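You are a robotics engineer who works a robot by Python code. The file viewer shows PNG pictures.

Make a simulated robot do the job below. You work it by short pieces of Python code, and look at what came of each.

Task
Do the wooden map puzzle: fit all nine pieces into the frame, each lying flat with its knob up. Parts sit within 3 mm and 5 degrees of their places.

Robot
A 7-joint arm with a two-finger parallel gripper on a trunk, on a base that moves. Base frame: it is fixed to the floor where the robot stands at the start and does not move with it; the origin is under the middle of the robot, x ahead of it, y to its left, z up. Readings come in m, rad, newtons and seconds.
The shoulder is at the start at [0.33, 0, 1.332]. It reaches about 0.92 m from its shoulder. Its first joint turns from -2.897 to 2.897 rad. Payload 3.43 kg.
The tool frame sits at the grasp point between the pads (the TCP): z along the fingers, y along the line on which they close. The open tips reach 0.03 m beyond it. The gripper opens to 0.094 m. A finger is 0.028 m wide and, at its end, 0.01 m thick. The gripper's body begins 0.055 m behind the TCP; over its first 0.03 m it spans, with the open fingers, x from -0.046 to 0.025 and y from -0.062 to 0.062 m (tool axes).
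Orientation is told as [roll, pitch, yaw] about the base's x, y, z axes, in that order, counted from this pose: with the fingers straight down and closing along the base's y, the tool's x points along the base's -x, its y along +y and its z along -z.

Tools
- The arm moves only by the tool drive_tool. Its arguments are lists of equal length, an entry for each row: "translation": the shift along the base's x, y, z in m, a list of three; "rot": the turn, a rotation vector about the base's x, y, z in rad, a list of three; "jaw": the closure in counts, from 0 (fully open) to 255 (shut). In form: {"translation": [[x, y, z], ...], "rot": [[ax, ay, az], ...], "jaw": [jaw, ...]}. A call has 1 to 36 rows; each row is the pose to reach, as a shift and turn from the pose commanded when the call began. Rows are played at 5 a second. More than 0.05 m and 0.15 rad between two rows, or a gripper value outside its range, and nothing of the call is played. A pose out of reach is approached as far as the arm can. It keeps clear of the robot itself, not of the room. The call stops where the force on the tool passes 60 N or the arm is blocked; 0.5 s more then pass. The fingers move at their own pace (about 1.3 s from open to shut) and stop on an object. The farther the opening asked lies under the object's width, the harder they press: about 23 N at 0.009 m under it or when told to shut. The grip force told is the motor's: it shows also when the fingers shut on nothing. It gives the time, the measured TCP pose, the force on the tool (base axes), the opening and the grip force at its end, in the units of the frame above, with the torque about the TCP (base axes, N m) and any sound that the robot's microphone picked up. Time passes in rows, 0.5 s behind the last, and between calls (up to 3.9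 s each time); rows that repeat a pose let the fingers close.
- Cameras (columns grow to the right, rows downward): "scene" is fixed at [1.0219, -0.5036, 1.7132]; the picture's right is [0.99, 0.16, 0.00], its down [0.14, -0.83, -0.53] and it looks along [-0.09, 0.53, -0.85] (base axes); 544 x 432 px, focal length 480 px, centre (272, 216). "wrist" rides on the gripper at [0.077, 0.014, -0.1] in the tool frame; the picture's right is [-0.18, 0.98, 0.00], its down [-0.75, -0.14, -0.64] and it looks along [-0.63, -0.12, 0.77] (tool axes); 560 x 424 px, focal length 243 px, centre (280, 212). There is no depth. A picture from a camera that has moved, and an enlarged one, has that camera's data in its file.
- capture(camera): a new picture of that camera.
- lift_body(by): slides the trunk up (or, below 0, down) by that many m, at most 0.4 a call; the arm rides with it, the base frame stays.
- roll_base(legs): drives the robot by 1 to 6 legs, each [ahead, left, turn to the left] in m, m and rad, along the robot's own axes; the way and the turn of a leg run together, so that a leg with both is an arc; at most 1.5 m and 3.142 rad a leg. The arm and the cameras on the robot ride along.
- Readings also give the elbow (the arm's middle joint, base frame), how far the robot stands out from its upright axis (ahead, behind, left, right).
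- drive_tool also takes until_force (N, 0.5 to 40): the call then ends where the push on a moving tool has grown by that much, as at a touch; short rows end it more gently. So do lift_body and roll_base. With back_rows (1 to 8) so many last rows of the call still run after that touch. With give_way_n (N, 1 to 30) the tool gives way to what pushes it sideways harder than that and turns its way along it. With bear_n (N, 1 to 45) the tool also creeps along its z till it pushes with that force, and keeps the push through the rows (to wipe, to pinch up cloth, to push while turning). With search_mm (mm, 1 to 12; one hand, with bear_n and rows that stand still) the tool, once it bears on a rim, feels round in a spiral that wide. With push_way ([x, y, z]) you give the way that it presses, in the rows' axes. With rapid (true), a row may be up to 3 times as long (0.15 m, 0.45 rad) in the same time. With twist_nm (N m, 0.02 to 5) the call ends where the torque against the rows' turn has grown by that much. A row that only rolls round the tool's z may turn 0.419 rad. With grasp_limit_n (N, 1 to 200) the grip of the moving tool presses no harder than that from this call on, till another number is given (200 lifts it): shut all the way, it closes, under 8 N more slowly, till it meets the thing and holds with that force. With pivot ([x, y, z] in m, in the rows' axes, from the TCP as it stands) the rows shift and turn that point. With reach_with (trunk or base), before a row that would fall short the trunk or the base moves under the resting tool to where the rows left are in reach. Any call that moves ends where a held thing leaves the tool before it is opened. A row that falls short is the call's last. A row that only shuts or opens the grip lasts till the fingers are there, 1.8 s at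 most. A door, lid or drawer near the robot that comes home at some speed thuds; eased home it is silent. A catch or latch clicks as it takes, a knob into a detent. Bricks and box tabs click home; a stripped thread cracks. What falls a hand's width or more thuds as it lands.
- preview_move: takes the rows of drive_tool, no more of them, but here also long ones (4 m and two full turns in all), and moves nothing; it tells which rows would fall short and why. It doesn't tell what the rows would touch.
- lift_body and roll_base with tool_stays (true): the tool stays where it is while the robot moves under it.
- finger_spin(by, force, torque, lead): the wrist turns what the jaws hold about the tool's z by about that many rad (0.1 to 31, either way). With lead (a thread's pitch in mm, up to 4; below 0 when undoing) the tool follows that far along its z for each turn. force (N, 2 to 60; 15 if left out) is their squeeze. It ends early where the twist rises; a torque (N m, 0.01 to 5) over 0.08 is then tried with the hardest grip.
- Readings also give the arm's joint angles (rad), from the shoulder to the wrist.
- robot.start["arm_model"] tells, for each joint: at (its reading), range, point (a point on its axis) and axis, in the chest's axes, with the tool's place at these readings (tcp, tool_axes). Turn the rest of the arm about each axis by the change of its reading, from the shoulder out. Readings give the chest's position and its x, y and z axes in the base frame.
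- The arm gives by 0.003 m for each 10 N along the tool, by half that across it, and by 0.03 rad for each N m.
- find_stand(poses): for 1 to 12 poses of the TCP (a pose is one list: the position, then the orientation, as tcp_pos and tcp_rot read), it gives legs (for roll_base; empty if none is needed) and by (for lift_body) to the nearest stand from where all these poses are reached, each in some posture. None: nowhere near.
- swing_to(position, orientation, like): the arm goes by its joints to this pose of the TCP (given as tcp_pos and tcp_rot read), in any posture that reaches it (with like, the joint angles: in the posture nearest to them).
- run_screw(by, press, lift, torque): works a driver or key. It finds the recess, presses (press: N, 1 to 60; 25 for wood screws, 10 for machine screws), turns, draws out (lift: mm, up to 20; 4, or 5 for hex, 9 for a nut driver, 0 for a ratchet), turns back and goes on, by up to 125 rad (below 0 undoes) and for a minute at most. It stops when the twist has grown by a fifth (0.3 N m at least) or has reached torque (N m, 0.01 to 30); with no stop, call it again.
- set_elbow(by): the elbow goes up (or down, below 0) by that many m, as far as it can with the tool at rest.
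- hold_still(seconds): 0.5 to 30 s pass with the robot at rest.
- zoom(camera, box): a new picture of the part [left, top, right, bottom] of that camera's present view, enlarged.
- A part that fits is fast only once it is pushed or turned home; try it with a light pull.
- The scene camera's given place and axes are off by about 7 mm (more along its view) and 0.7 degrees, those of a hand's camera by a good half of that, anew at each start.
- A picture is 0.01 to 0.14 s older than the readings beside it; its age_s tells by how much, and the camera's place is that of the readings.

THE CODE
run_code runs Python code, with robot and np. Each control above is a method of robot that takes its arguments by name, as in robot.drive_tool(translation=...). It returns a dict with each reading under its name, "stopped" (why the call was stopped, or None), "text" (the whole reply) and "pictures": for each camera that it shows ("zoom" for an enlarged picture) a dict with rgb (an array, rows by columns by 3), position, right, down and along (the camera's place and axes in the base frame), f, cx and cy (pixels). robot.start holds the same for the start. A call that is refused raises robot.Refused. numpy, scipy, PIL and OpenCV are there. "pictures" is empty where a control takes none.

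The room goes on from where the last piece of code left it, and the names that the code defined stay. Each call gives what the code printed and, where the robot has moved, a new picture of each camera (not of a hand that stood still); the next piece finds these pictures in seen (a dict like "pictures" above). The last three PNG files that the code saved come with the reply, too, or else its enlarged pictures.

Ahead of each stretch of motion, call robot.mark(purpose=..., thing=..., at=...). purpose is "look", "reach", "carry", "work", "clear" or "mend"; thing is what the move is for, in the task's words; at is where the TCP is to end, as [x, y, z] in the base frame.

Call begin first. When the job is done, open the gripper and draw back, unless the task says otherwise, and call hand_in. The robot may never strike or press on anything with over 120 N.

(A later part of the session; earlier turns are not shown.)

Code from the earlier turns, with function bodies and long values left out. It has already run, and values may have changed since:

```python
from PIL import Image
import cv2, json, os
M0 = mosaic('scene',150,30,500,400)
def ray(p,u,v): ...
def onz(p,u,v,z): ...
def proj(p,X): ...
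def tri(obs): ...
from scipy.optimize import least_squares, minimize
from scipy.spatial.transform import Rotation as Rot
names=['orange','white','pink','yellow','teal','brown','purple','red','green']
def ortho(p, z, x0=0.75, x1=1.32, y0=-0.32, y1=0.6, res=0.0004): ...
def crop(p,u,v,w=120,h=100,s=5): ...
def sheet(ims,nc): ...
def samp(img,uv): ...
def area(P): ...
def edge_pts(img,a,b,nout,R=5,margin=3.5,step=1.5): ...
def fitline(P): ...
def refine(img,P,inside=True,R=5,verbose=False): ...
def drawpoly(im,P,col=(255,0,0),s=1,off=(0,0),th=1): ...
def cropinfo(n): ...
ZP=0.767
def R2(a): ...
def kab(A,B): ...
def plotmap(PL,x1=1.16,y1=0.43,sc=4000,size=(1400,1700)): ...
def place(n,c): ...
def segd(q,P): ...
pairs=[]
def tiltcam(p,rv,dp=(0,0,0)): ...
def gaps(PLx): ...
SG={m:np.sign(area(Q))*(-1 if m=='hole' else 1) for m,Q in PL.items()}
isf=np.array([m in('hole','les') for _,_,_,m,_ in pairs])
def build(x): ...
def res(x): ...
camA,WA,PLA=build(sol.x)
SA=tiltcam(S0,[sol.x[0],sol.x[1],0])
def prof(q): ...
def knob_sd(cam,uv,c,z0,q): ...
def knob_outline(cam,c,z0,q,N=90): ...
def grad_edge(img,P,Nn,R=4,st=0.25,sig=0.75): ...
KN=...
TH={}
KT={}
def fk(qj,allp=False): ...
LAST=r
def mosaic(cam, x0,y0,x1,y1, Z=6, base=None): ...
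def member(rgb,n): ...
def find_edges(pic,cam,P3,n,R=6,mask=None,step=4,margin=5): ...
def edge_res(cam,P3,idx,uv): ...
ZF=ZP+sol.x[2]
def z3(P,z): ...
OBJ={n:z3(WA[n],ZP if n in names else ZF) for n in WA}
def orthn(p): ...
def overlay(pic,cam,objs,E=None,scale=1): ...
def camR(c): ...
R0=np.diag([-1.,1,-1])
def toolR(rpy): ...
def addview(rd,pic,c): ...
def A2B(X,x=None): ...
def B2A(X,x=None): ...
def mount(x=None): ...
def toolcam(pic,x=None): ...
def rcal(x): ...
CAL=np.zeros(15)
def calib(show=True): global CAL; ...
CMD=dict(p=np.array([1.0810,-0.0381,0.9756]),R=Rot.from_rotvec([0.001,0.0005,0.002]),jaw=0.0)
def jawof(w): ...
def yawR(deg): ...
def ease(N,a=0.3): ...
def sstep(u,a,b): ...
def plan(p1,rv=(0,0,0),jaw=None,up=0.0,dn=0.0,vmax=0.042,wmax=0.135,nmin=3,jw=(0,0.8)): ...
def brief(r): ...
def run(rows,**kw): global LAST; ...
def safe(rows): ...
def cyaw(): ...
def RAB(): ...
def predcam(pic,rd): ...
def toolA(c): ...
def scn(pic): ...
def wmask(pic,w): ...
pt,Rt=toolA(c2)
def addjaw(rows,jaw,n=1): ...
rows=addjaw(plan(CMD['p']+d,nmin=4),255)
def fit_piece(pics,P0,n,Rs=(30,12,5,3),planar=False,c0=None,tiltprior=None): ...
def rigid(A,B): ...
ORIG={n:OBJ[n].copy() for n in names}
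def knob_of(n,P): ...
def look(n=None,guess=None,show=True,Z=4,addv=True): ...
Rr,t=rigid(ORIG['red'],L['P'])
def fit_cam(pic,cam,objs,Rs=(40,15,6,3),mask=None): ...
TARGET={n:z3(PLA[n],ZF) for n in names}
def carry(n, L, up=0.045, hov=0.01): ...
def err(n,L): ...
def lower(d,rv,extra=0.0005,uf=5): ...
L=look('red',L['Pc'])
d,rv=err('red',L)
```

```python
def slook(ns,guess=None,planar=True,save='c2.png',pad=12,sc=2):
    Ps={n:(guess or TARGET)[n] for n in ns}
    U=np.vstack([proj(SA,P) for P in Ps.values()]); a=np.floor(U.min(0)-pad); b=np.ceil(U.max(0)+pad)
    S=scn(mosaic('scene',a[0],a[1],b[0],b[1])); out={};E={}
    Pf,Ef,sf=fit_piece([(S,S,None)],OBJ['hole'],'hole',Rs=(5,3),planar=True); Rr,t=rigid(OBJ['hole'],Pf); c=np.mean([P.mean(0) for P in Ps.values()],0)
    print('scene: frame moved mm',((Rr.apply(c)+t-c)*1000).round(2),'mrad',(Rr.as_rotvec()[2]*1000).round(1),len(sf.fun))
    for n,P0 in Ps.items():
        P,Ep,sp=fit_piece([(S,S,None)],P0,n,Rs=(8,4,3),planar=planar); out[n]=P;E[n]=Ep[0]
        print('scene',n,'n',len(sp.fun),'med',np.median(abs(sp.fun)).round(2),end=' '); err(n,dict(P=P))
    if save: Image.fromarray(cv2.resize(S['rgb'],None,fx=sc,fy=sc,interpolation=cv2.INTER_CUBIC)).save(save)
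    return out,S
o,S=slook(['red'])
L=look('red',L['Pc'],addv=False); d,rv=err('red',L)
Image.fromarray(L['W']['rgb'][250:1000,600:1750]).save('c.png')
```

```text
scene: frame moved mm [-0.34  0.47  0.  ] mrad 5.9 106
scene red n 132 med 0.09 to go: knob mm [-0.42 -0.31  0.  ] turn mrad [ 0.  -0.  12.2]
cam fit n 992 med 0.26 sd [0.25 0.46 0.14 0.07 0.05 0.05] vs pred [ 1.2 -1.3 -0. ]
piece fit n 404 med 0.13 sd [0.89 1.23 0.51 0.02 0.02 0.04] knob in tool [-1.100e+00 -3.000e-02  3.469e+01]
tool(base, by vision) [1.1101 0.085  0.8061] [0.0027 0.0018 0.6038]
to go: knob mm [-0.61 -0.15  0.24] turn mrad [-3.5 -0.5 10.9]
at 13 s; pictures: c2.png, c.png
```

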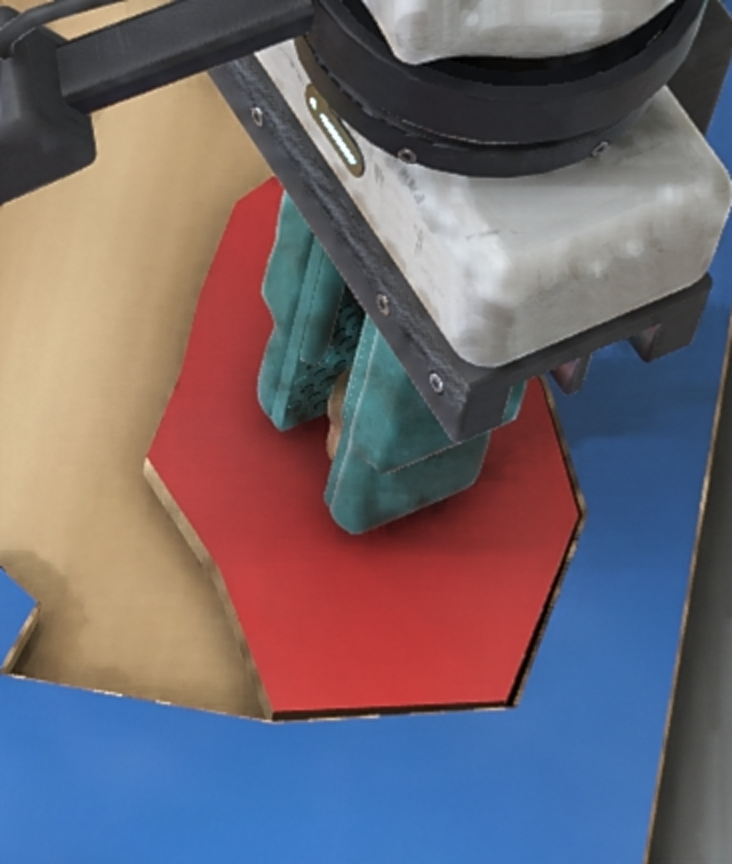

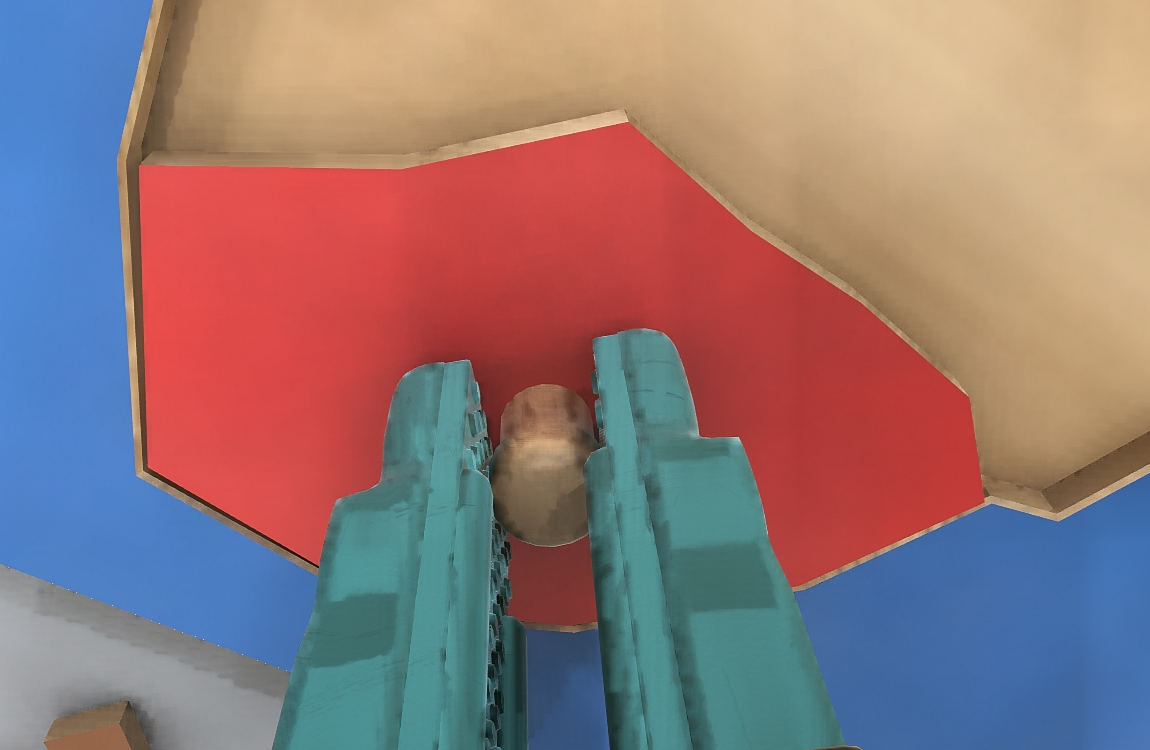

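```python
S=scn(mosaic('scene',200,90,410,280))
for n in ['hole','les','outer']:
    Pf,Ef,sf=fit_piece([(S,S,None)],OBJ[n],n,Rs=(8,5,3),planar=True); Rr,t=rigid(OBJ[n],Pf); c=TARGET['red'].mean(0)
    print(n,((Rr.apply(c)+t-c)*1000).round(2),((Pf.mean(0)-OBJ[n].mean(0))*1000).round(2),(Rr.as_rotvec()[2]*1000).round(2),len(sf.fun),np.median(abs(sf.fun)))
    S00=scn(M0); Pf,Ef,sf=fit_piece([(S00,S00,None)],OBJ[n],n,Rs=(8,5,3),planar=True); Rr,t=rigid(OBJ[n],Pf)
    print('  at start',((Rr.apply(c)+t-c)*1000).round(2),(Rr.as_rotvec()[2]*1000).round(2),len(sf.fun),np.median(abs(sf.fun)))
Image.fromarray(overlay(S,S,{n:OBJ[n] for n in ['hole','les','outer']})).save('c.png')
```

```text
hole [0.03 0.09 0.  ] [0.02 0.08 0.  ] 0.12 590 0.18421948458328813
  at start [0.02 0.   0.  ] -0.02 699 0.09179524608966362
les [-0.04 -0.36  0.  ] [ 0.03 -0.02  0.  ] -2.36 75 0.07974293000259175
  at start [-0.03 -0.12  0.  ] -0.96 75 0.06230181379080121
outer [ 0.05 -0.01  0.  ] [ 0.05 -0.    0.  ] -0.03 781 0.11367456700672557
  at start [ 0.05 -0.02  0.  ] -0.1 890 0.10404766131121841
at 13 s; pictures: c.png
```

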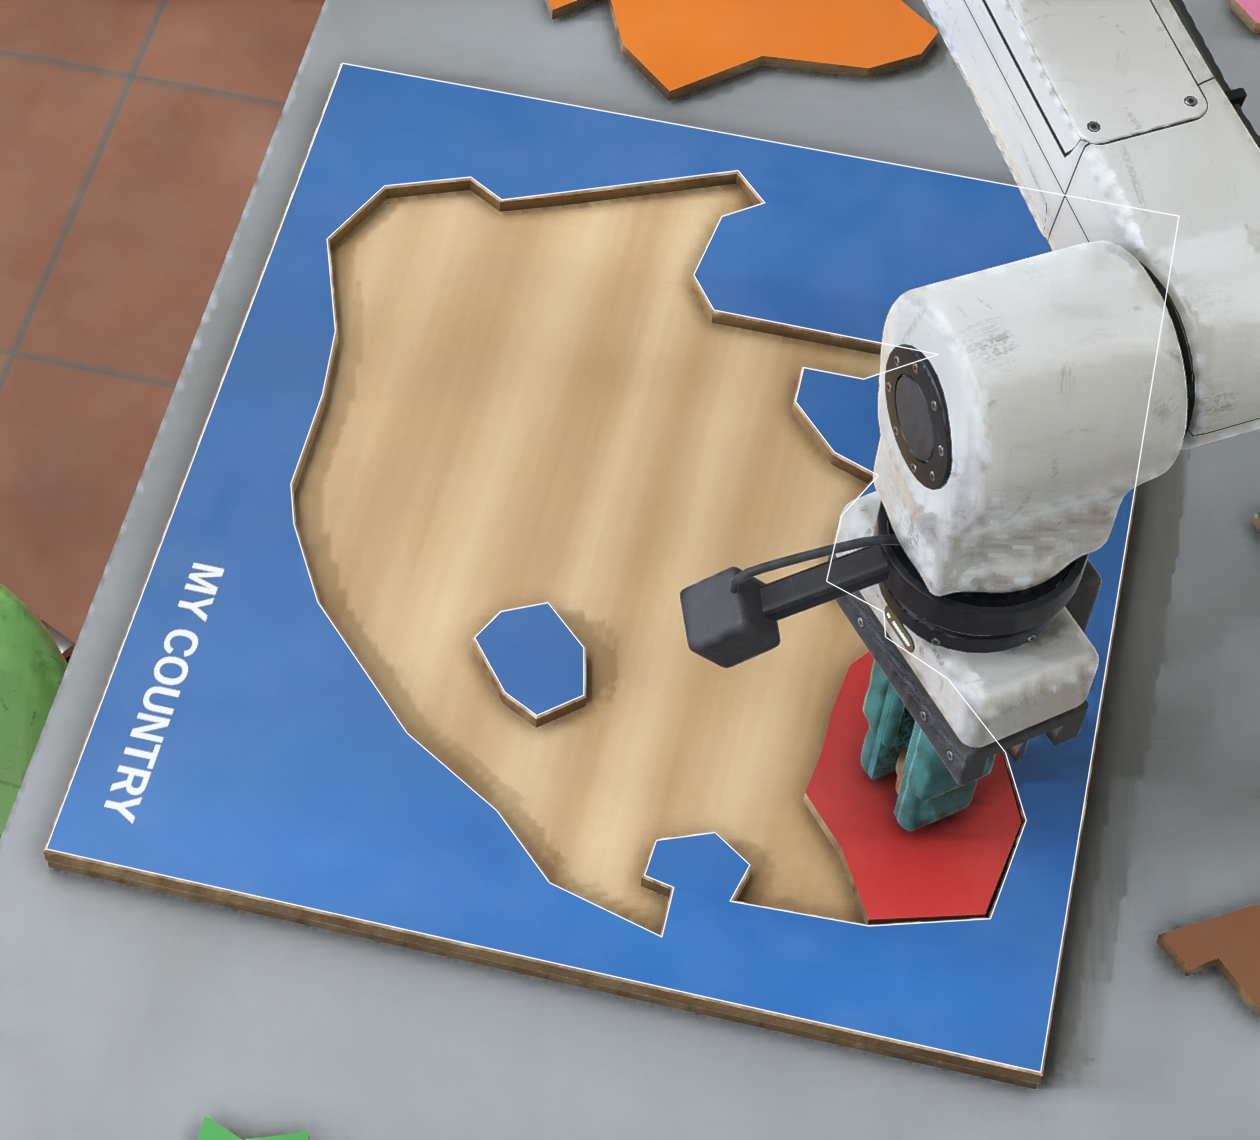

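```python
calib()
OPENW=0.030
def release(n):
    robot.mark(purpose='clear',thing=n+' puzzle piece',at=CMD['p'].tolist())
    return run(dict(translation=[[0,0,0]],rot=[[0,0,0]],jaw=[int(round(jawof(OPENW)))]))
def reach(n,yaw=None,up=0.04):
    p1=A2B(np.r_[KN[n],ZP+0.034]); dy=0 if yaw is None else np.radians(yaw)
    rows=safe(plan(p1,[0,0,dy],up=up,dn=up-(p1[2]-CMD['p'][2])))
    robot.mark(purpose='reach',thing=n+' puzzle piece',at=p1.tolist())
    return run(rows)
OBJ['red']=L['P']
r=release('red')
assert r['width']>0.025
r=reach('purple')
o,S=slook(['red']); OBJ['red']=o['red']
L=look(); print('knob in tool',(L['Rt'].T@(np.r_[KN['purple'],ZP]-L['pt'])*1000).round(2))
```

```text
cal [-4.8 -3.4  5.4  3.5 -1.4 -7.8 -6.1 12.6 -5.  -3.6 -7.6  0.6 -0.9 15.2
 -0.8] 
 sd [ 0.8  0.9  0.4  0.4  1.1  0.3  0.2  1.1  0.9  0.8  1.   0.8  0.7 17.9
  1. ] rms 0.94
t 14.1 tcp [1.1103, 0.0865, 0.8057] [0.0, 0.004, 0.6] F [-0.5, 0.7, -0.1] M [-0.01, -0.02, -0.02] w 0.0299 g 0.0 stop None 
  q [-0.757, 0.841, 1.847, 1.686, -0.813, -1.445, -1.682] elbow [0.9916, 0.3886, 1.0761] trunk [-0.527, 0.083] {'mean force': [-0.26, -0.06, 0.72], "joints allow a turn about the tool's z of": [5.061, -3.316]}
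  cmd [1.1101 0.086  0.8054] [1.000e-03 5.000e-04 6.013e-01]
t 17.3 tcp [1.188, -0.1327, 0.8005] [0.0, 0.006, 0.6] F [0.3, -0.3, 0.5] M [0.01, -0.01, 0.01] w 0.0299 g 0.1 stop None 
  q [0.133, 0.892, 1.332, 0.904, -0.899, -1.326, -1.637] elbow [1.0581, 0.155, 1.1088] trunk [-0.527, 0.083] {"joints allow a turn about the tool's z of": [4.712, -1.396]}
  cmd [ 1.1871 -0.1328  0.7994] [1.000e-03 5.000e-04 6.013e-01]
scene: frame moved mm [-0.33  0.44  0.  ] mrad 7.1 165
scene red n 174 med 0.17 to go: knob mm [-0.45 -0.38  0.  ] turn mrad [ 0.  -0.  13.9]
cam fit n 806 med 0.13 sd [0.44 0.47 0.18 0.05 0.08 0.05] vs pred [-1.5 -1.  -1.5]
tool(base, by vision) [ 1.1865 -0.1334  0.7991] [0.0013 0.0045 0.6014]
knob in tool [-1.04  0.13 33.7 ]
at 17 s; pictures: scene, wrist, c2.png, c.png
```

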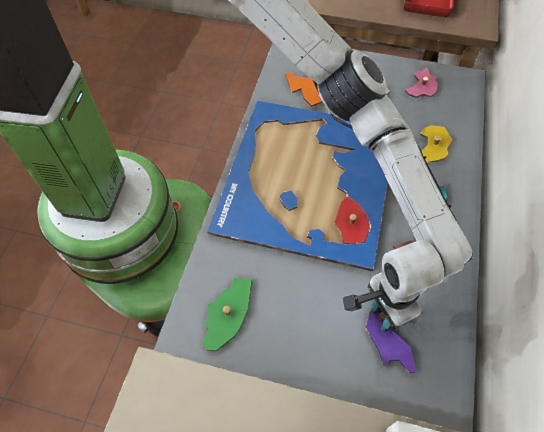

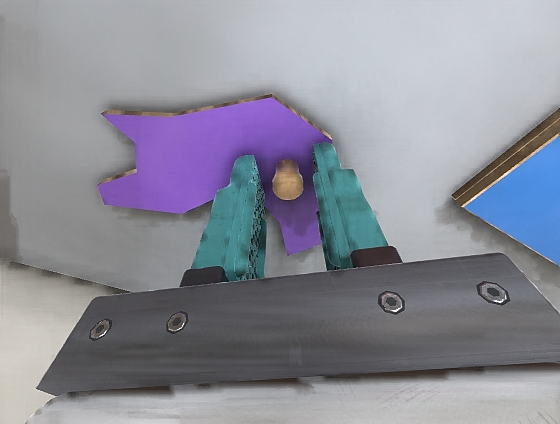

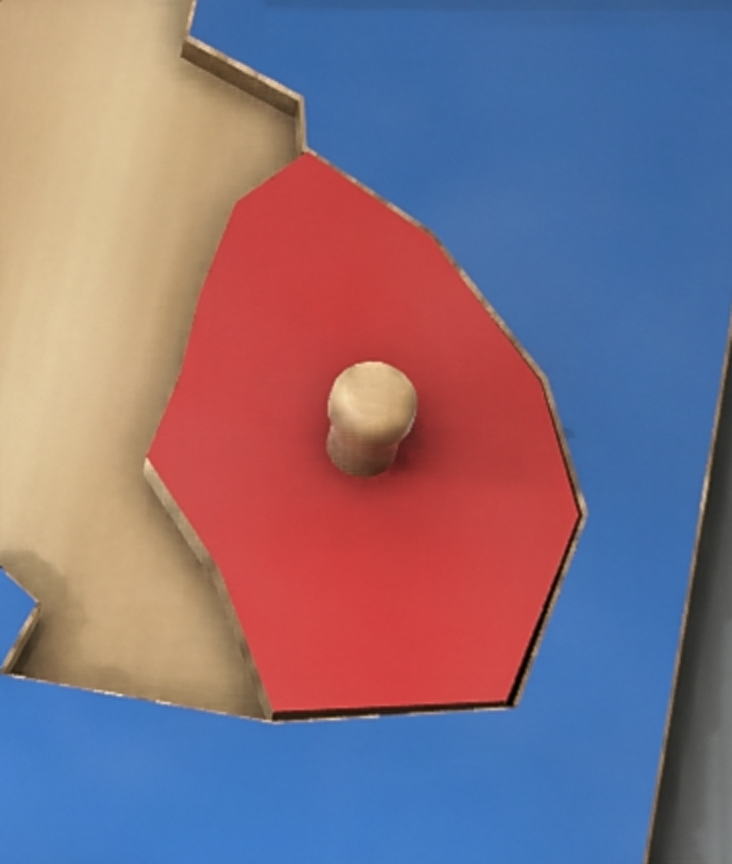

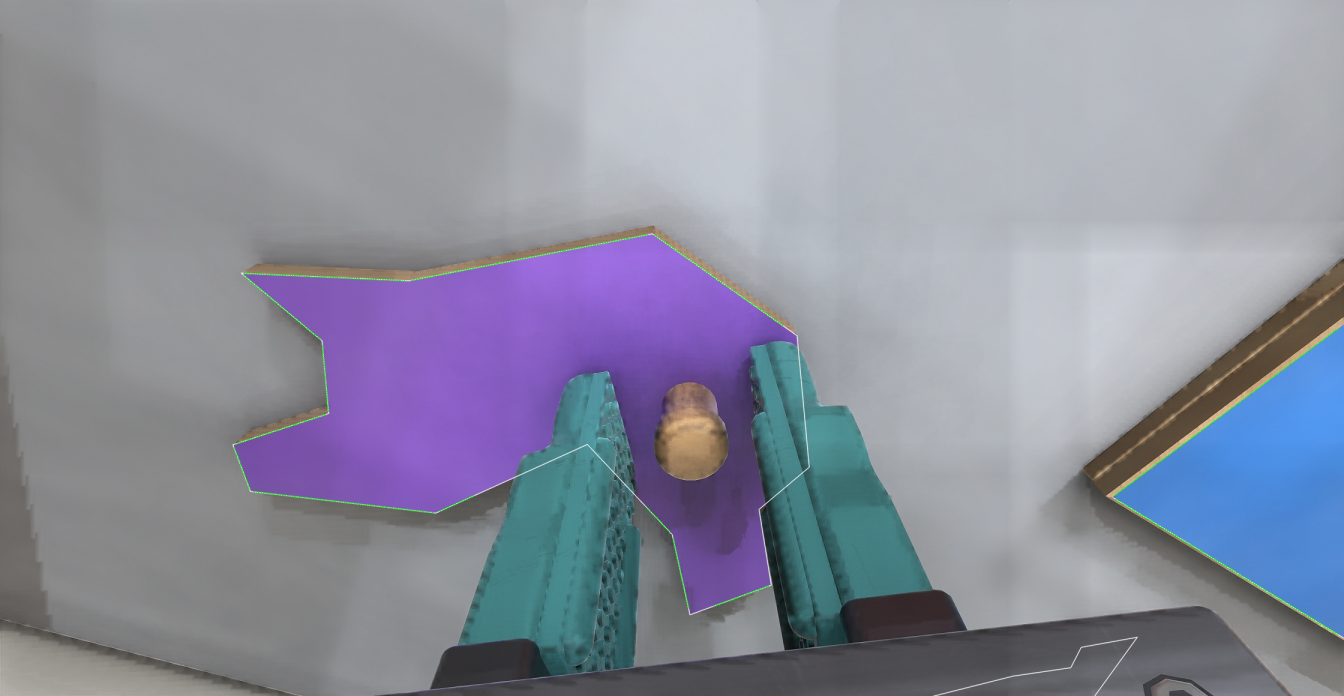

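```python
def grip(n):
    r=run(dict(translation=[[0,0,0]],rot=[[0,0,0]],jaw=[255]))
    assert 0.012<r['width']<0.018 and r['grip_force']>5, r['text']
    return look(n,show=False,addv=False)
L=grip('purple')
r=carry('purple',L,up=0.05)
L=look('purple',L['Pc']); d,rv=err('purple',L)
```

```text
t 18.2 tcp [1.1882, -0.1327, 0.8001] [0.0, 0.006, 0.6] F [-0.5, 0.2, -0.4] M [0.01, 0.04, 0.01] w 0.0148 g 23.2 stop None 
  q [0.134, 0.892, 1.332, 0.901, -0.901, -1.325, -1.637] elbow [1.0581, 0.155, 1.1088] trunk [-0.527, 0.083] {'mean force': [0.11, 0.0, -0.01], "joints allow a turn about the tool's z of": [4.712, -1.396]}
  cmd [ 1.1871 -0.1328  0.7994] [1.000e-03 5.000e-04 6.013e-01]
cam fit n 278 med 0.05 sd [3.21 1.1  0.83 0.42 1.29 1.2 ] vs pred [-1.8 -0.5 -1.2]
piece fit n 506 med 0.12 sd [1.07 0.79 0.35 0.03 0.02 0.07] knob in tool [-0.83 -0.15 33.34]
tool(base, by vision) [ 1.1865 -0.1332  0.799 ] [-0.0014  0.0054  0.6001]
t 23.1 tcp [0.8798, 0.3333, 0.8156] [-0.003, -0.002, 0.25] F [-0.1, -0.1, -0.5] M [0.0, -0.02, 0.0] w 0.0148 g 23.0 stop None 
  q [-1.689, 1.302, 2.562, 2.225, -0.644, -1.07, -1.182] elbow [0.7505, 0.5786, 1.2031] trunk [-0.527, 0.083] {"joints allow a turn about the tool's z of": [4.189, -2.967]}
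  cmd [0.8808 0.333  0.8149] [0.001  0.0005 0.2478]
cam fit n 1337 med 0.17 sd [0.28 0.45 0.12 0.06 0.06 0.05] vs pred [-0.5  1.5 -1.2]
piece fit n 504 med 0.11 sd [1.06 0.78 0.36 0.03 0.02 0.07] knob in tool [-0.91 -0.14 33.4 ]
tool(base, by vision) [0.8795 0.3347 0.8145] [-0.0029 -0.0031  0.2486]
to go: knob mm [ 1.16 -1.68 -9.48] turn mrad [ 2.8  7.3 -0. ]
at 23 s; pictures: scene, wrist, c.png
```

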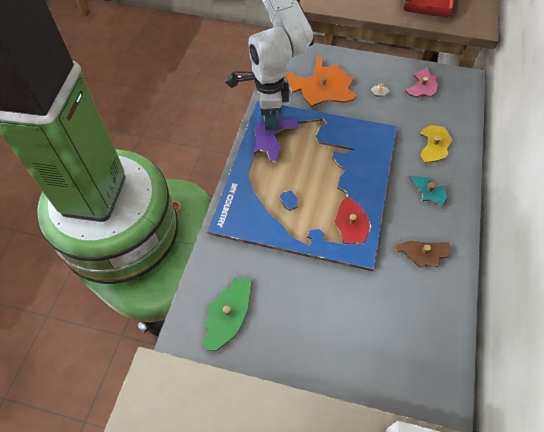

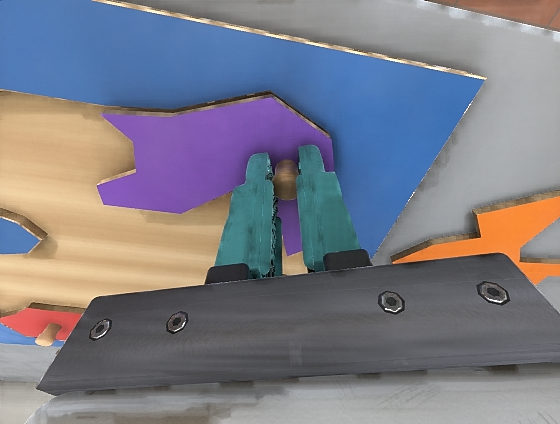

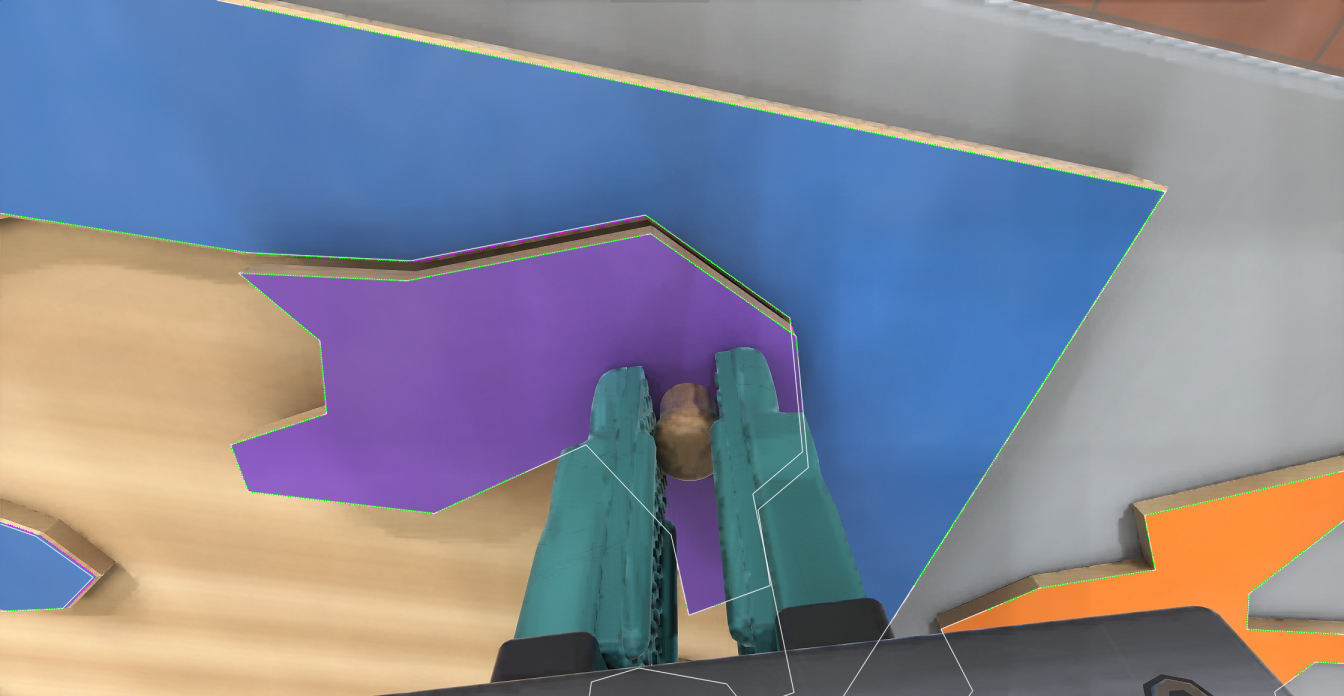

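```python
def cross(n,L):
    U=proj(SA,L['P']); a=np.floor(U.min(0)-6); b=np.ceil(U.max(0)+6); S=scn(mosaic('scene',a[0],a[1],b[0],b[1]))
    P,Ep,sp=fit_piece([(S,S,None)],L['P'],n,Rs=(5,3),planar=True); print('scene n',len(sp.fun),'med',np.median(abs(sp.fun)).round(2),end=' '); return err(n,dict(P=P))
cross('purple',L)
print(robot.preview_move(translation=[d.tolist()],rot=[rv.tolist()],jaw=[255])['text'])
Image.fromarray(L['W']['rgb'][250:1100,300:1600]).save('c.png')
```

```text
scene n 204 med 0.2 to go: knob mm [ 1.7  -1.94 -9.48] turn mrad [ 2.8  7.3 -1.4]
every row is in reach
at 23 s; pictures: scene, wrist, c.png
```

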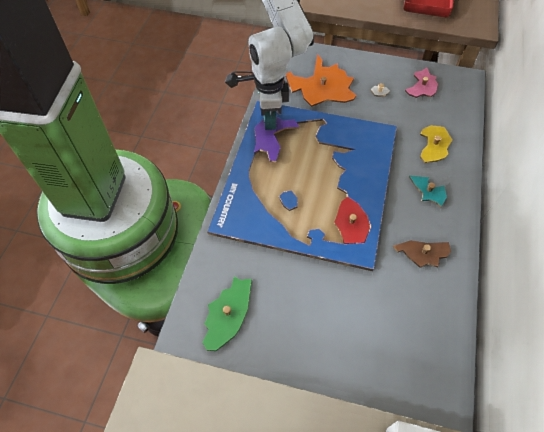

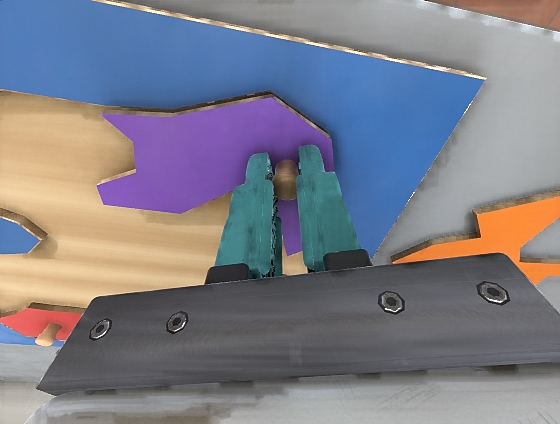

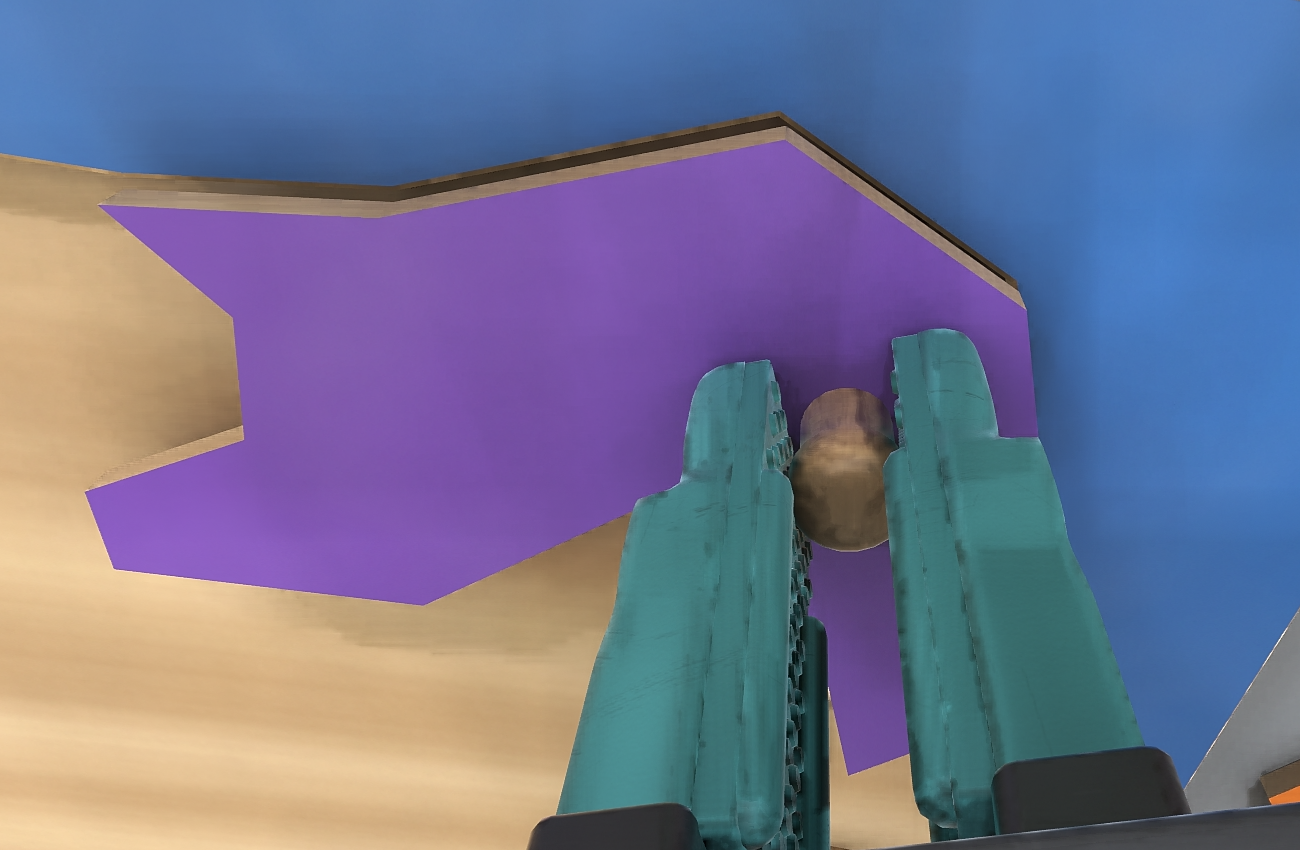

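```python
def lower(d,rv,extra=0.0004,uf=5):
    d=RAB()@(d+np.cross(rv,[0,0,0.034]))*(1+CAL[0]); f=np.array([0.1,0.25,0.5,0.75,0.93,1.0]); g=np.array([0.8,1,1,1,1,1])
    tr=np.c_[g*d[0],g*d[1],f*(d[2]-extra)]; ro=g[:,None]*rv
    return run(dict(translation=tr.tolist(),rot=ro.tolist(),jaw=[255]*6),until_force=uf)
KEEP=[L]
r=lower(np.array([0.0014,-0.0018,-0.00948]),np.array([0.002,0.005,-0.0007]))
L=look('purple',L['Pc']); d,rv=err('purple',L); cross('purple',L); KEEP.append(L)
```

```text
t 24.6 tcp [0.8821, 0.3308, 0.804] [0.007, 0.008, 0.251] F [0.3, -0.6, 0.5] M [-0.09, 0.02, 0.0] w 0.0148 g 22.9 stop None 
  q [-1.695, 1.267, 2.557, 2.197, -0.642, -1.089, -1.161] elbow [0.7489, 0.5765, 1.1935] trunk [-0.527, 0.083] {"joints allow a turn about the tool's z of": [4.014, -2.967]}
  cmd [0.8824 0.3311 0.8051] [0.0042 0.0049 0.2471]
cam fit n 1239 med 0.19 sd [0.28 0.43 0.11 0.05 0.05 0.04] vs pred [-0.7  1.6  0.7]
piece fit n 504 med 0.13 sd [1.06 0.78 0.35 0.03 0.02 0.07] knob in tool [-0.89 -0.13 33.38]
tool(base, by vision) [0.8817 0.3322 0.8048] [0.0058 0.006  0.2484]
to go: knob mm [-0.68  0.65  0.26] turn mrad [-3.6 -3.5  0.1]
scene n 203 med 0.15 to go: knob mm [-0.12  0.41  0.26] turn mrad [-3.6 -3.5 -2.3]
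at 25 s; pictures: scene, wrist, c.png
```

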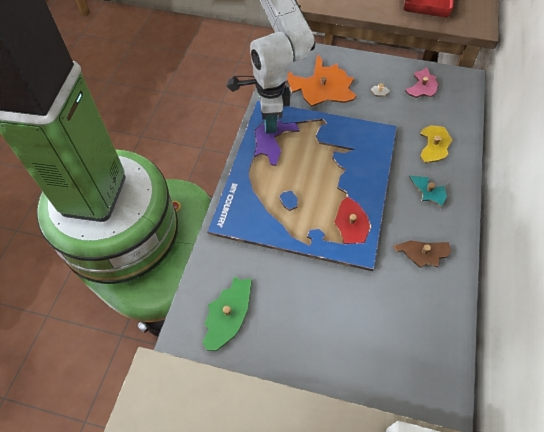

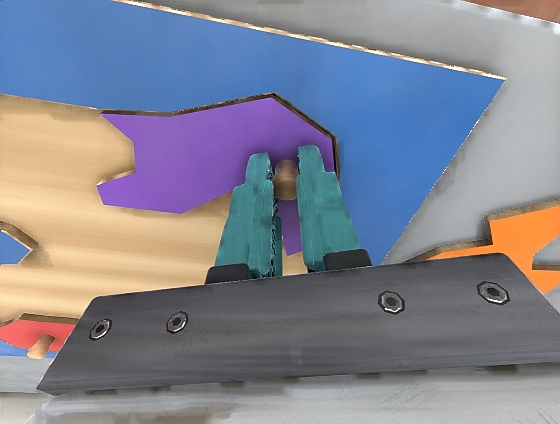

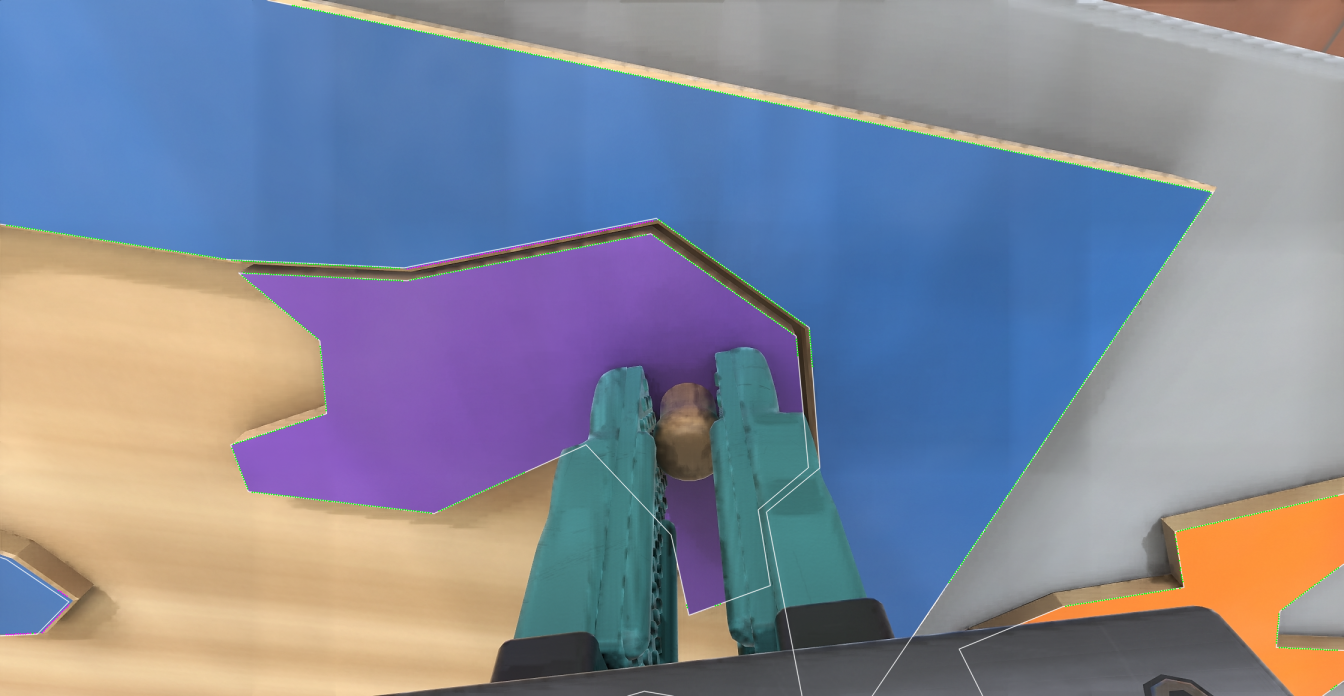

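```python
def nudge(d,rv=(0,0,0),n=2):
    g=np.linspace(0,1,n+1)[1:]
    return run(dict(translation=(g[:,None]*np.array(d)).tolist(),rot=(g[:,None]*np.array(rv)).tolist(),jaw=[int(CMD['jaw'])]*n))
r=nudge([-0.0007,0.0007,0.0001],[-0.002,-0.001,-0.001])
L=look('purple',L['Pc'],addv=False); d,rv=err('purple',L); d2,rv2=cross('purple',L)
```

```text
t 25.2 tcp [0.8815, 0.3318, 0.8055] [0.005, 0.008, 0.251] F [0.4, -0.1, 0.1] M [-0.13, -0.06, 0.04] w 0.0148 g 22.8 stop None 
  q [-1.698, 1.271, 2.56, 2.196, -0.642, -1.084, -1.161] elbow [0.7453, 0.5761, 1.1924] trunk [-0.527, 0.083] {"joints allow a turn about the tool's z of": [4.014, -2.967]}
  cmd [0.8817 0.3318 0.8052] [0.002  0.0044 0.2461]
cam fit n 1238 med 0.2 sd [0.28 0.46 0.11 0.05 0.06 0.04] vs pred [-0.9  1.1 -1.3]
piece fit n 505 med 0.12 sd [1.04 0.78 0.35 0.02 0.02 0.07] knob in tool [-0.89 -0.14 33.37]
tool(base, by vision) [0.8809 0.3327 0.8044] [0.0032 0.0057 0.2496]
to go: knob mm [0.1  0.23 0.62] turn mrad [-0.5 -2.1 -1.1]
scene n 204 med 0.12 to go: knob mm [0.4  0.15 0.62] turn mrad [-0.5 -2.1 -2.8]
at 25 s; pictures: scene, wrist, c.png
```

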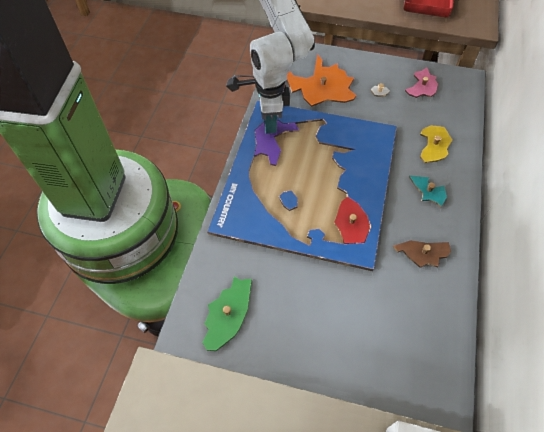

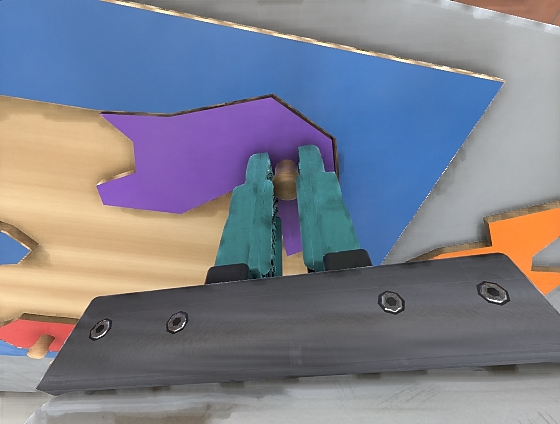

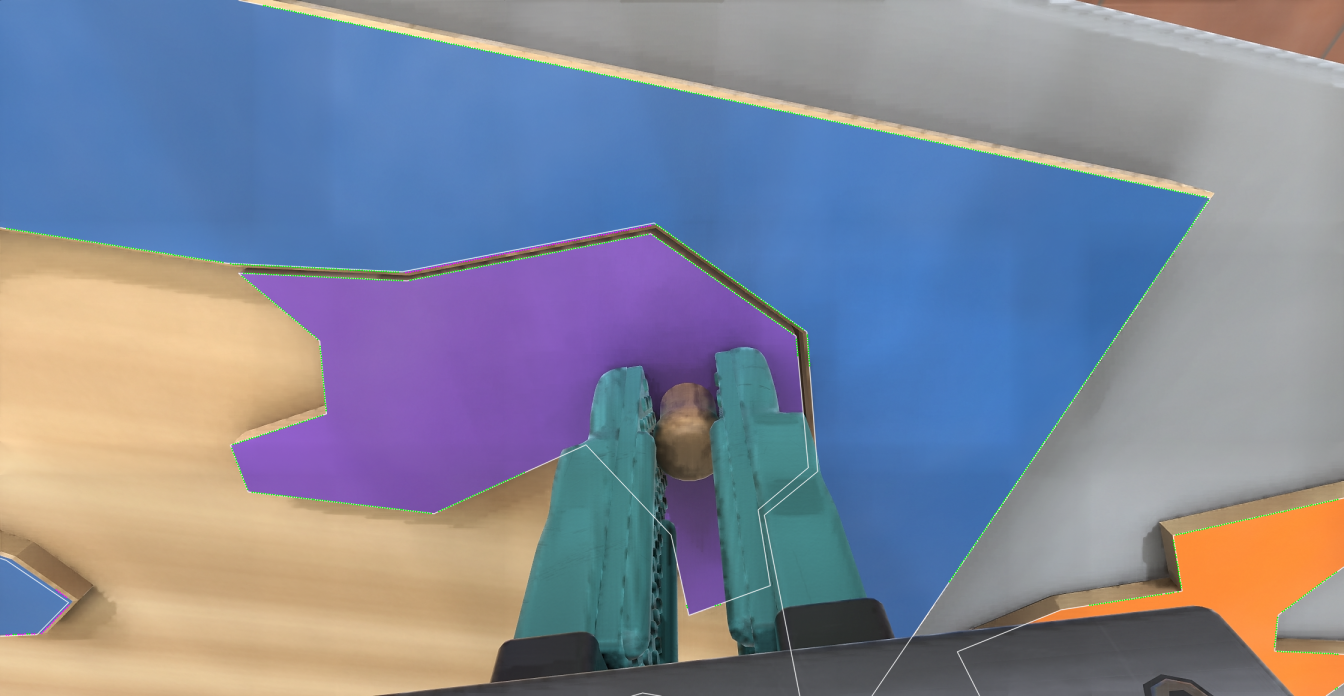

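```python
KEEP.append(L)
r=release('purple'); assert r['width']>0.025
r=reach('green')
o,S=slook(['purple']); OBJ['purple']=o['purple']
L=look(); print('knob in tool',(L['Rt'].T@(np.r_[KN['green'],ZP]-L['pt'])*1000).round(2))
```

```text
t 26.2 tcp [0.8817, 0.332, 0.8051] [0.003, 0.007, 0.246] F [-0.2, 1.4, 0.3] M [-0.04, 0.01, -0.01] w 0.0297 g 0.0 stop None 
  q [-1.696, 1.271, 2.56, 2.194, -0.642, -1.08, -1.155] elbow [0.7479, 0.5778, 1.1935] trunk [-0.527, 0.083] {'mean force': [0.41, -0.19, 0.29], "joints allow a turn about the tool's z of": [4.014, -2.967]}
  cmd [0.8817 0.3318 0.8052] [0.002  0.0044 0.2461]
t 30.9 tcp [0.8739, -0.1693, 0.7994] [0.002, 0.004, 0.245] F [0.7, 0.4, -0.6] M [-0.01, -0.03, -0.01] w 0.0297 g 0.1 stop None 
  q [-0.759, -0.257, 1.703, 1.744, 0.257, -1.772, -1.14] elbow [0.7254, 0.1334, 0.9747] trunk [-0.527, 0.083] {"joints allow a turn about the tool's z of": [4.189, -2.618]}
  cmd [ 0.874  -0.1683  0.7991] [0.002  0.0044 0.2461]
scene: frame moved mm [ 0.12 -0.05  0.  ] mrad -1.3 152
scene purple n 219 med 0.08 to go: knob mm [0.36 0.52 0.  ] turn mrad [ 0.  -0.   6.2]
cam fit n 725 med 0.2 sd [0.23 0.66 0.22 0.08 0.05 0.06] vs pred [-1.3  0.6 -0.7]
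tool(base, by vision) [ 0.8728 -0.1689  0.7989] [-0.0012  0.0027  0.2461]
knob in tool [-1.42  0.28 33.77]
at 31 s; pictures: scene, wrist, c2.png, c.png
```

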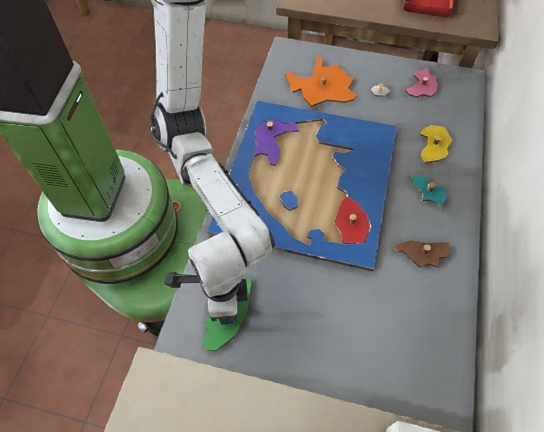

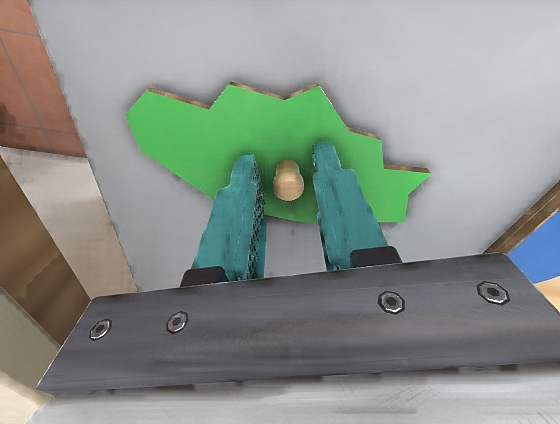

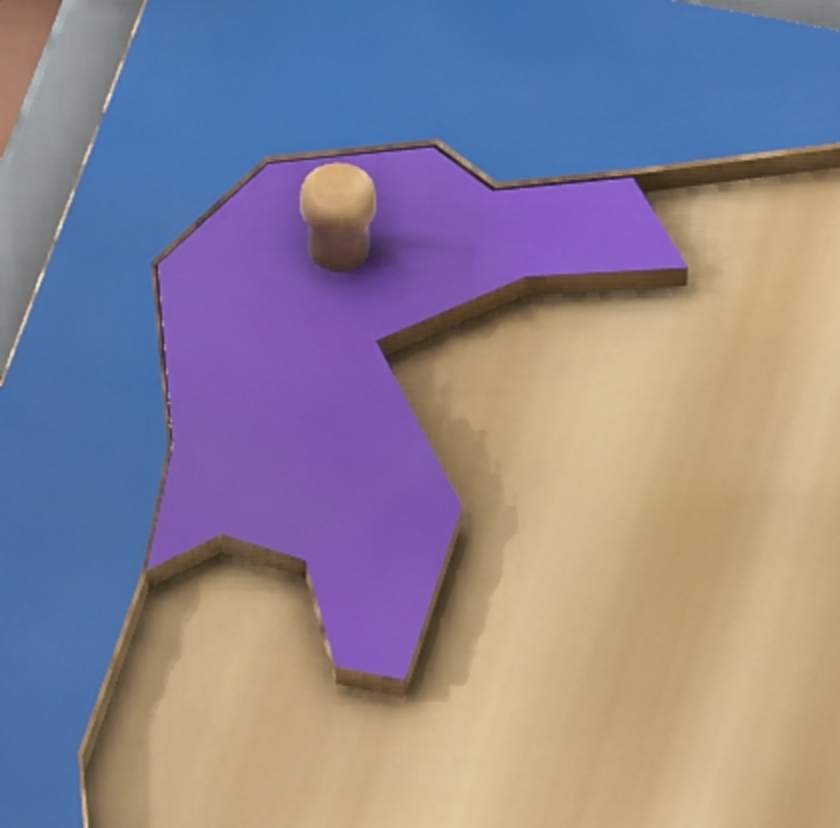

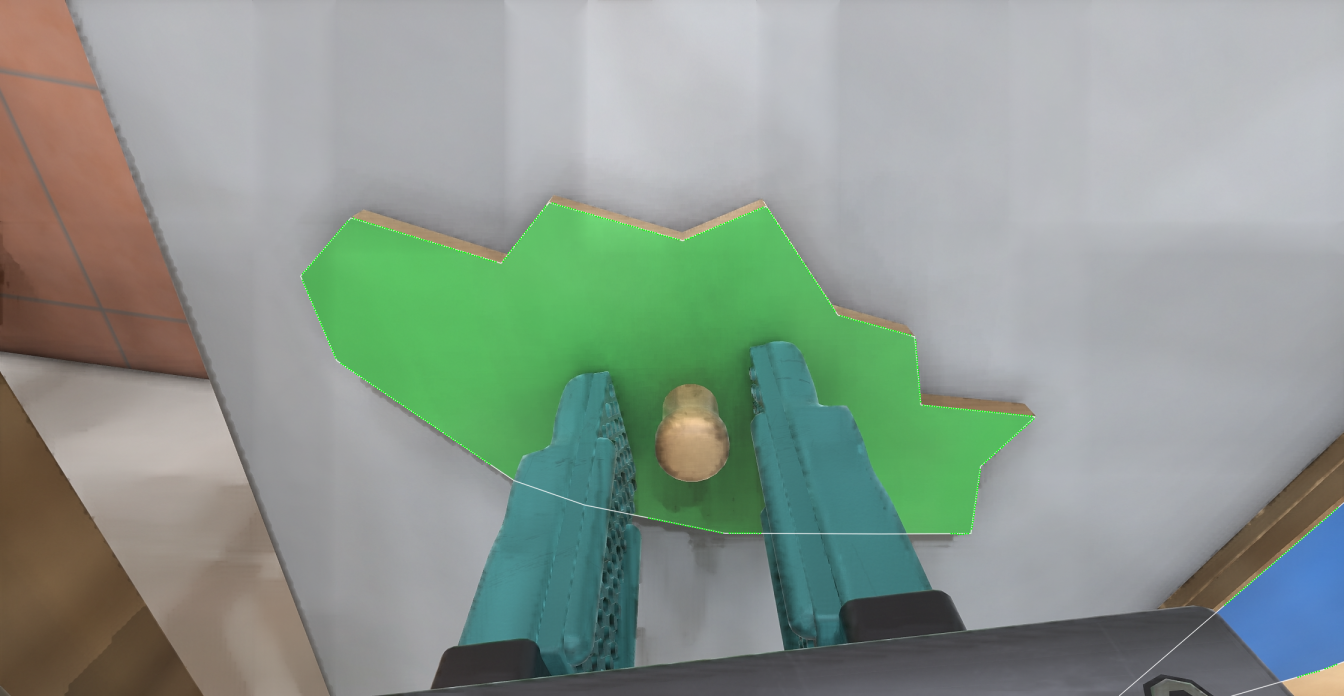

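```python
NOM={n:z3(PLA[n],ZF) for n in names}
pairs_ends=[(n,i,0.03 if f<0.5 else 0.97,m,j) for n,i,f,m,j in pairs]
def gaps2(PLx):
    out=[]
    for n,i,f,m,j in pairs_ends:
        P=PLx[n];Q=PLx[m]; q=P[i]*(1-f)+P[(i+1)%len(P)]*f
        t=Q[(j+1)%len(Q)]-Q[j]; t=t/np.linalg.norm(t); out.append((q-Q[j])@(np.array([t[1],-t[0]])*SG[m]))
    return np.array(out)
G_nom=gaps2(PLA)
def clear_mm(PLx): return (gaps2(PLx)-G_nom)*1000+1.0
DONE=['red','purple']
def retarget():
    rem=[n for n in names if n not in DONE]
    def mk(x):
        X=dict(PLA)
        for n in DONE: X[n]=OBJ[n][:,:2]
        for a,n in enumerate(rem): X[n]=(PLA[n]-KT[n])@R2(x[3*a]/50).T+KT[n]+x[3*a+1:3*a+3]/1000
        return X
    act=np.array([(n in rem or m in rem) for n,_,_,m,_ in pairs_ends])
    s=least_squares(lambda x: np.exp(-(clear_mm(mk(x))+0.25*isf-1)/0.5)[act],np.zeros(3*len(rem)))
    X=mk(s.x); g=clear_mm(X)
    for a,n in enumerate(rem):
        TARGET[n]=z3(X[n],ZF); sel=np.array([n in(p[0],p[3]) for p in pairs_ends])
        print(n,'mrad',round(s.x[3*a]*20,1),'mm',s.x[3*a+1:3*a+3].round(2),'min gap',g[sel].min().round(2),end=' | ')
    print()
retarget(); calib()
def grip(n,force=12):
    r=run(dict(translation=[[0,0,0]],rot=[[0,0,0]],jaw=[255]),grasp_limit_n=force)
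    assert 0.012<r['width']<0.018 and r['grip_force']>5, r['text']
    return look(n,show=False,addv=False)
L=grip('green')
r=carry('green',L,up=0.04)
L=look('green',L['Pc']); d,rv=err('green',L); d2,rv2=cross('green',L); KEEP.append(L)
```

```text
orange mrad 3.4 mm [-0.1  -0.38] min gap 0.49 | white mrad 1.9 mm [ 0.37 -0.23] min gap 1.06 | pink mrad 1.7 mm [ 0.31 -0.16] min gap 0.65 | yellow mrad -0.7 mm [ 0.12 -0.37] min gap 0.63 | teal mrad -1.1 mm [ 0.11 -0.35] min gap 0.6 | brown mrad 1.9 mm [ 0.13 -0.58] min gap 0.5 | green mrad 6.8 mm [-0.23 -0.72] min gap 0.37 | 
cal [-6.7 -3.3  5.4  3.  -0.8 -7.7 -5.9 12.6 -4.4 -4.5 -7.5  0.5 -1.2 16.8
 -0.8] 
 sd [ 0.5  0.5  0.3  0.3  1.1  0.3  0.2  1.1  0.7  0.7  0.7  0.5  0.6 17.9
  1. ] rms 1.03
t 32.5 tcp [0.8742, -0.169, 0.7995] [0.0, 0.004, 0.245] F [-1.9, 1.1, 1.5] M [-0.04, 0.0, 0.03] w 0.0148 g 10.8 stop None 
  q [-0.757, -0.257, 1.7, 1.744, 0.255, -1.772, -1.14] elbow [0.7254, 0.1334, 0.9747] trunk [-0.527, 0.083] {'mean force': [-0.2, 0.29, 0.37], "joints allow a turn about the tool's z of": [4.189, -2.618]}
  cmd [ 0.874  -0.1683  0.7991] [0.002  0.0044 0.2461]
cam fit n 133 med 0.1 sd [2.78 1.89 2.72 1.14 0.92 0.91] vs pred [-0.4  0.5 -0.3]
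piece fit n 603 med 0.15 sd [0.44 0.84 0.26 0.01 0.02 0.02] knob in tool [-9.600e-01 -1.000e-02  3.365e+01]
tool(base, by vision) [ 0.8738 -0.1685  0.7992] [-0.0011  0.0043  0.2465]
t 38.6 tcp [0.8987, 0.1696, 0.8159] [-0.004, 0.007, -2.267] F [-1.3, -0.7, -0.3] M [0.02, -0.03, -0.01] w 0.0148 g 10.8 stop None 
  q [-0.637, 1.227, 2.534, 2.243, -0.625, -1.171, 0.272] elbow [1.0541, 0.4151, 1.1792] trunk [-0.527, 0.083] {"joints allow a turn about the tool's z of": [2.793, -4.189]}
  cmd [0.8985 0.1692 0.8156] [ 2.0000e-03  4.4000e-03 -2.2664e+00]
cam fit n 1193 med 0.27 sd [0.35 0.6  0.2  0.07 0.04 0.08] vs pred [ 0.9 -0.  -0.3]
piece fit n 601 med 0.22 sd [0.61 0.87 0.3  0.02 0.02 0.03] knob in tool [-1.000e+00 -2.000e-02  3.366e+01]
tool(base, by vision) [0.8997 0.1697 0.8154] [-0.0038  0.009  -2.2681]
to go: knob mm [-1.12 -0.81 -9.77] turn mrad [-3.6  1.6  1.8]
scene n 148 med 0.22 to go: knob mm [-1.08 -1.26 -9.77] turn mrad [-3.6  1.6 -0. ]
at 39 s; pictures: scene, wrist, c.png
```

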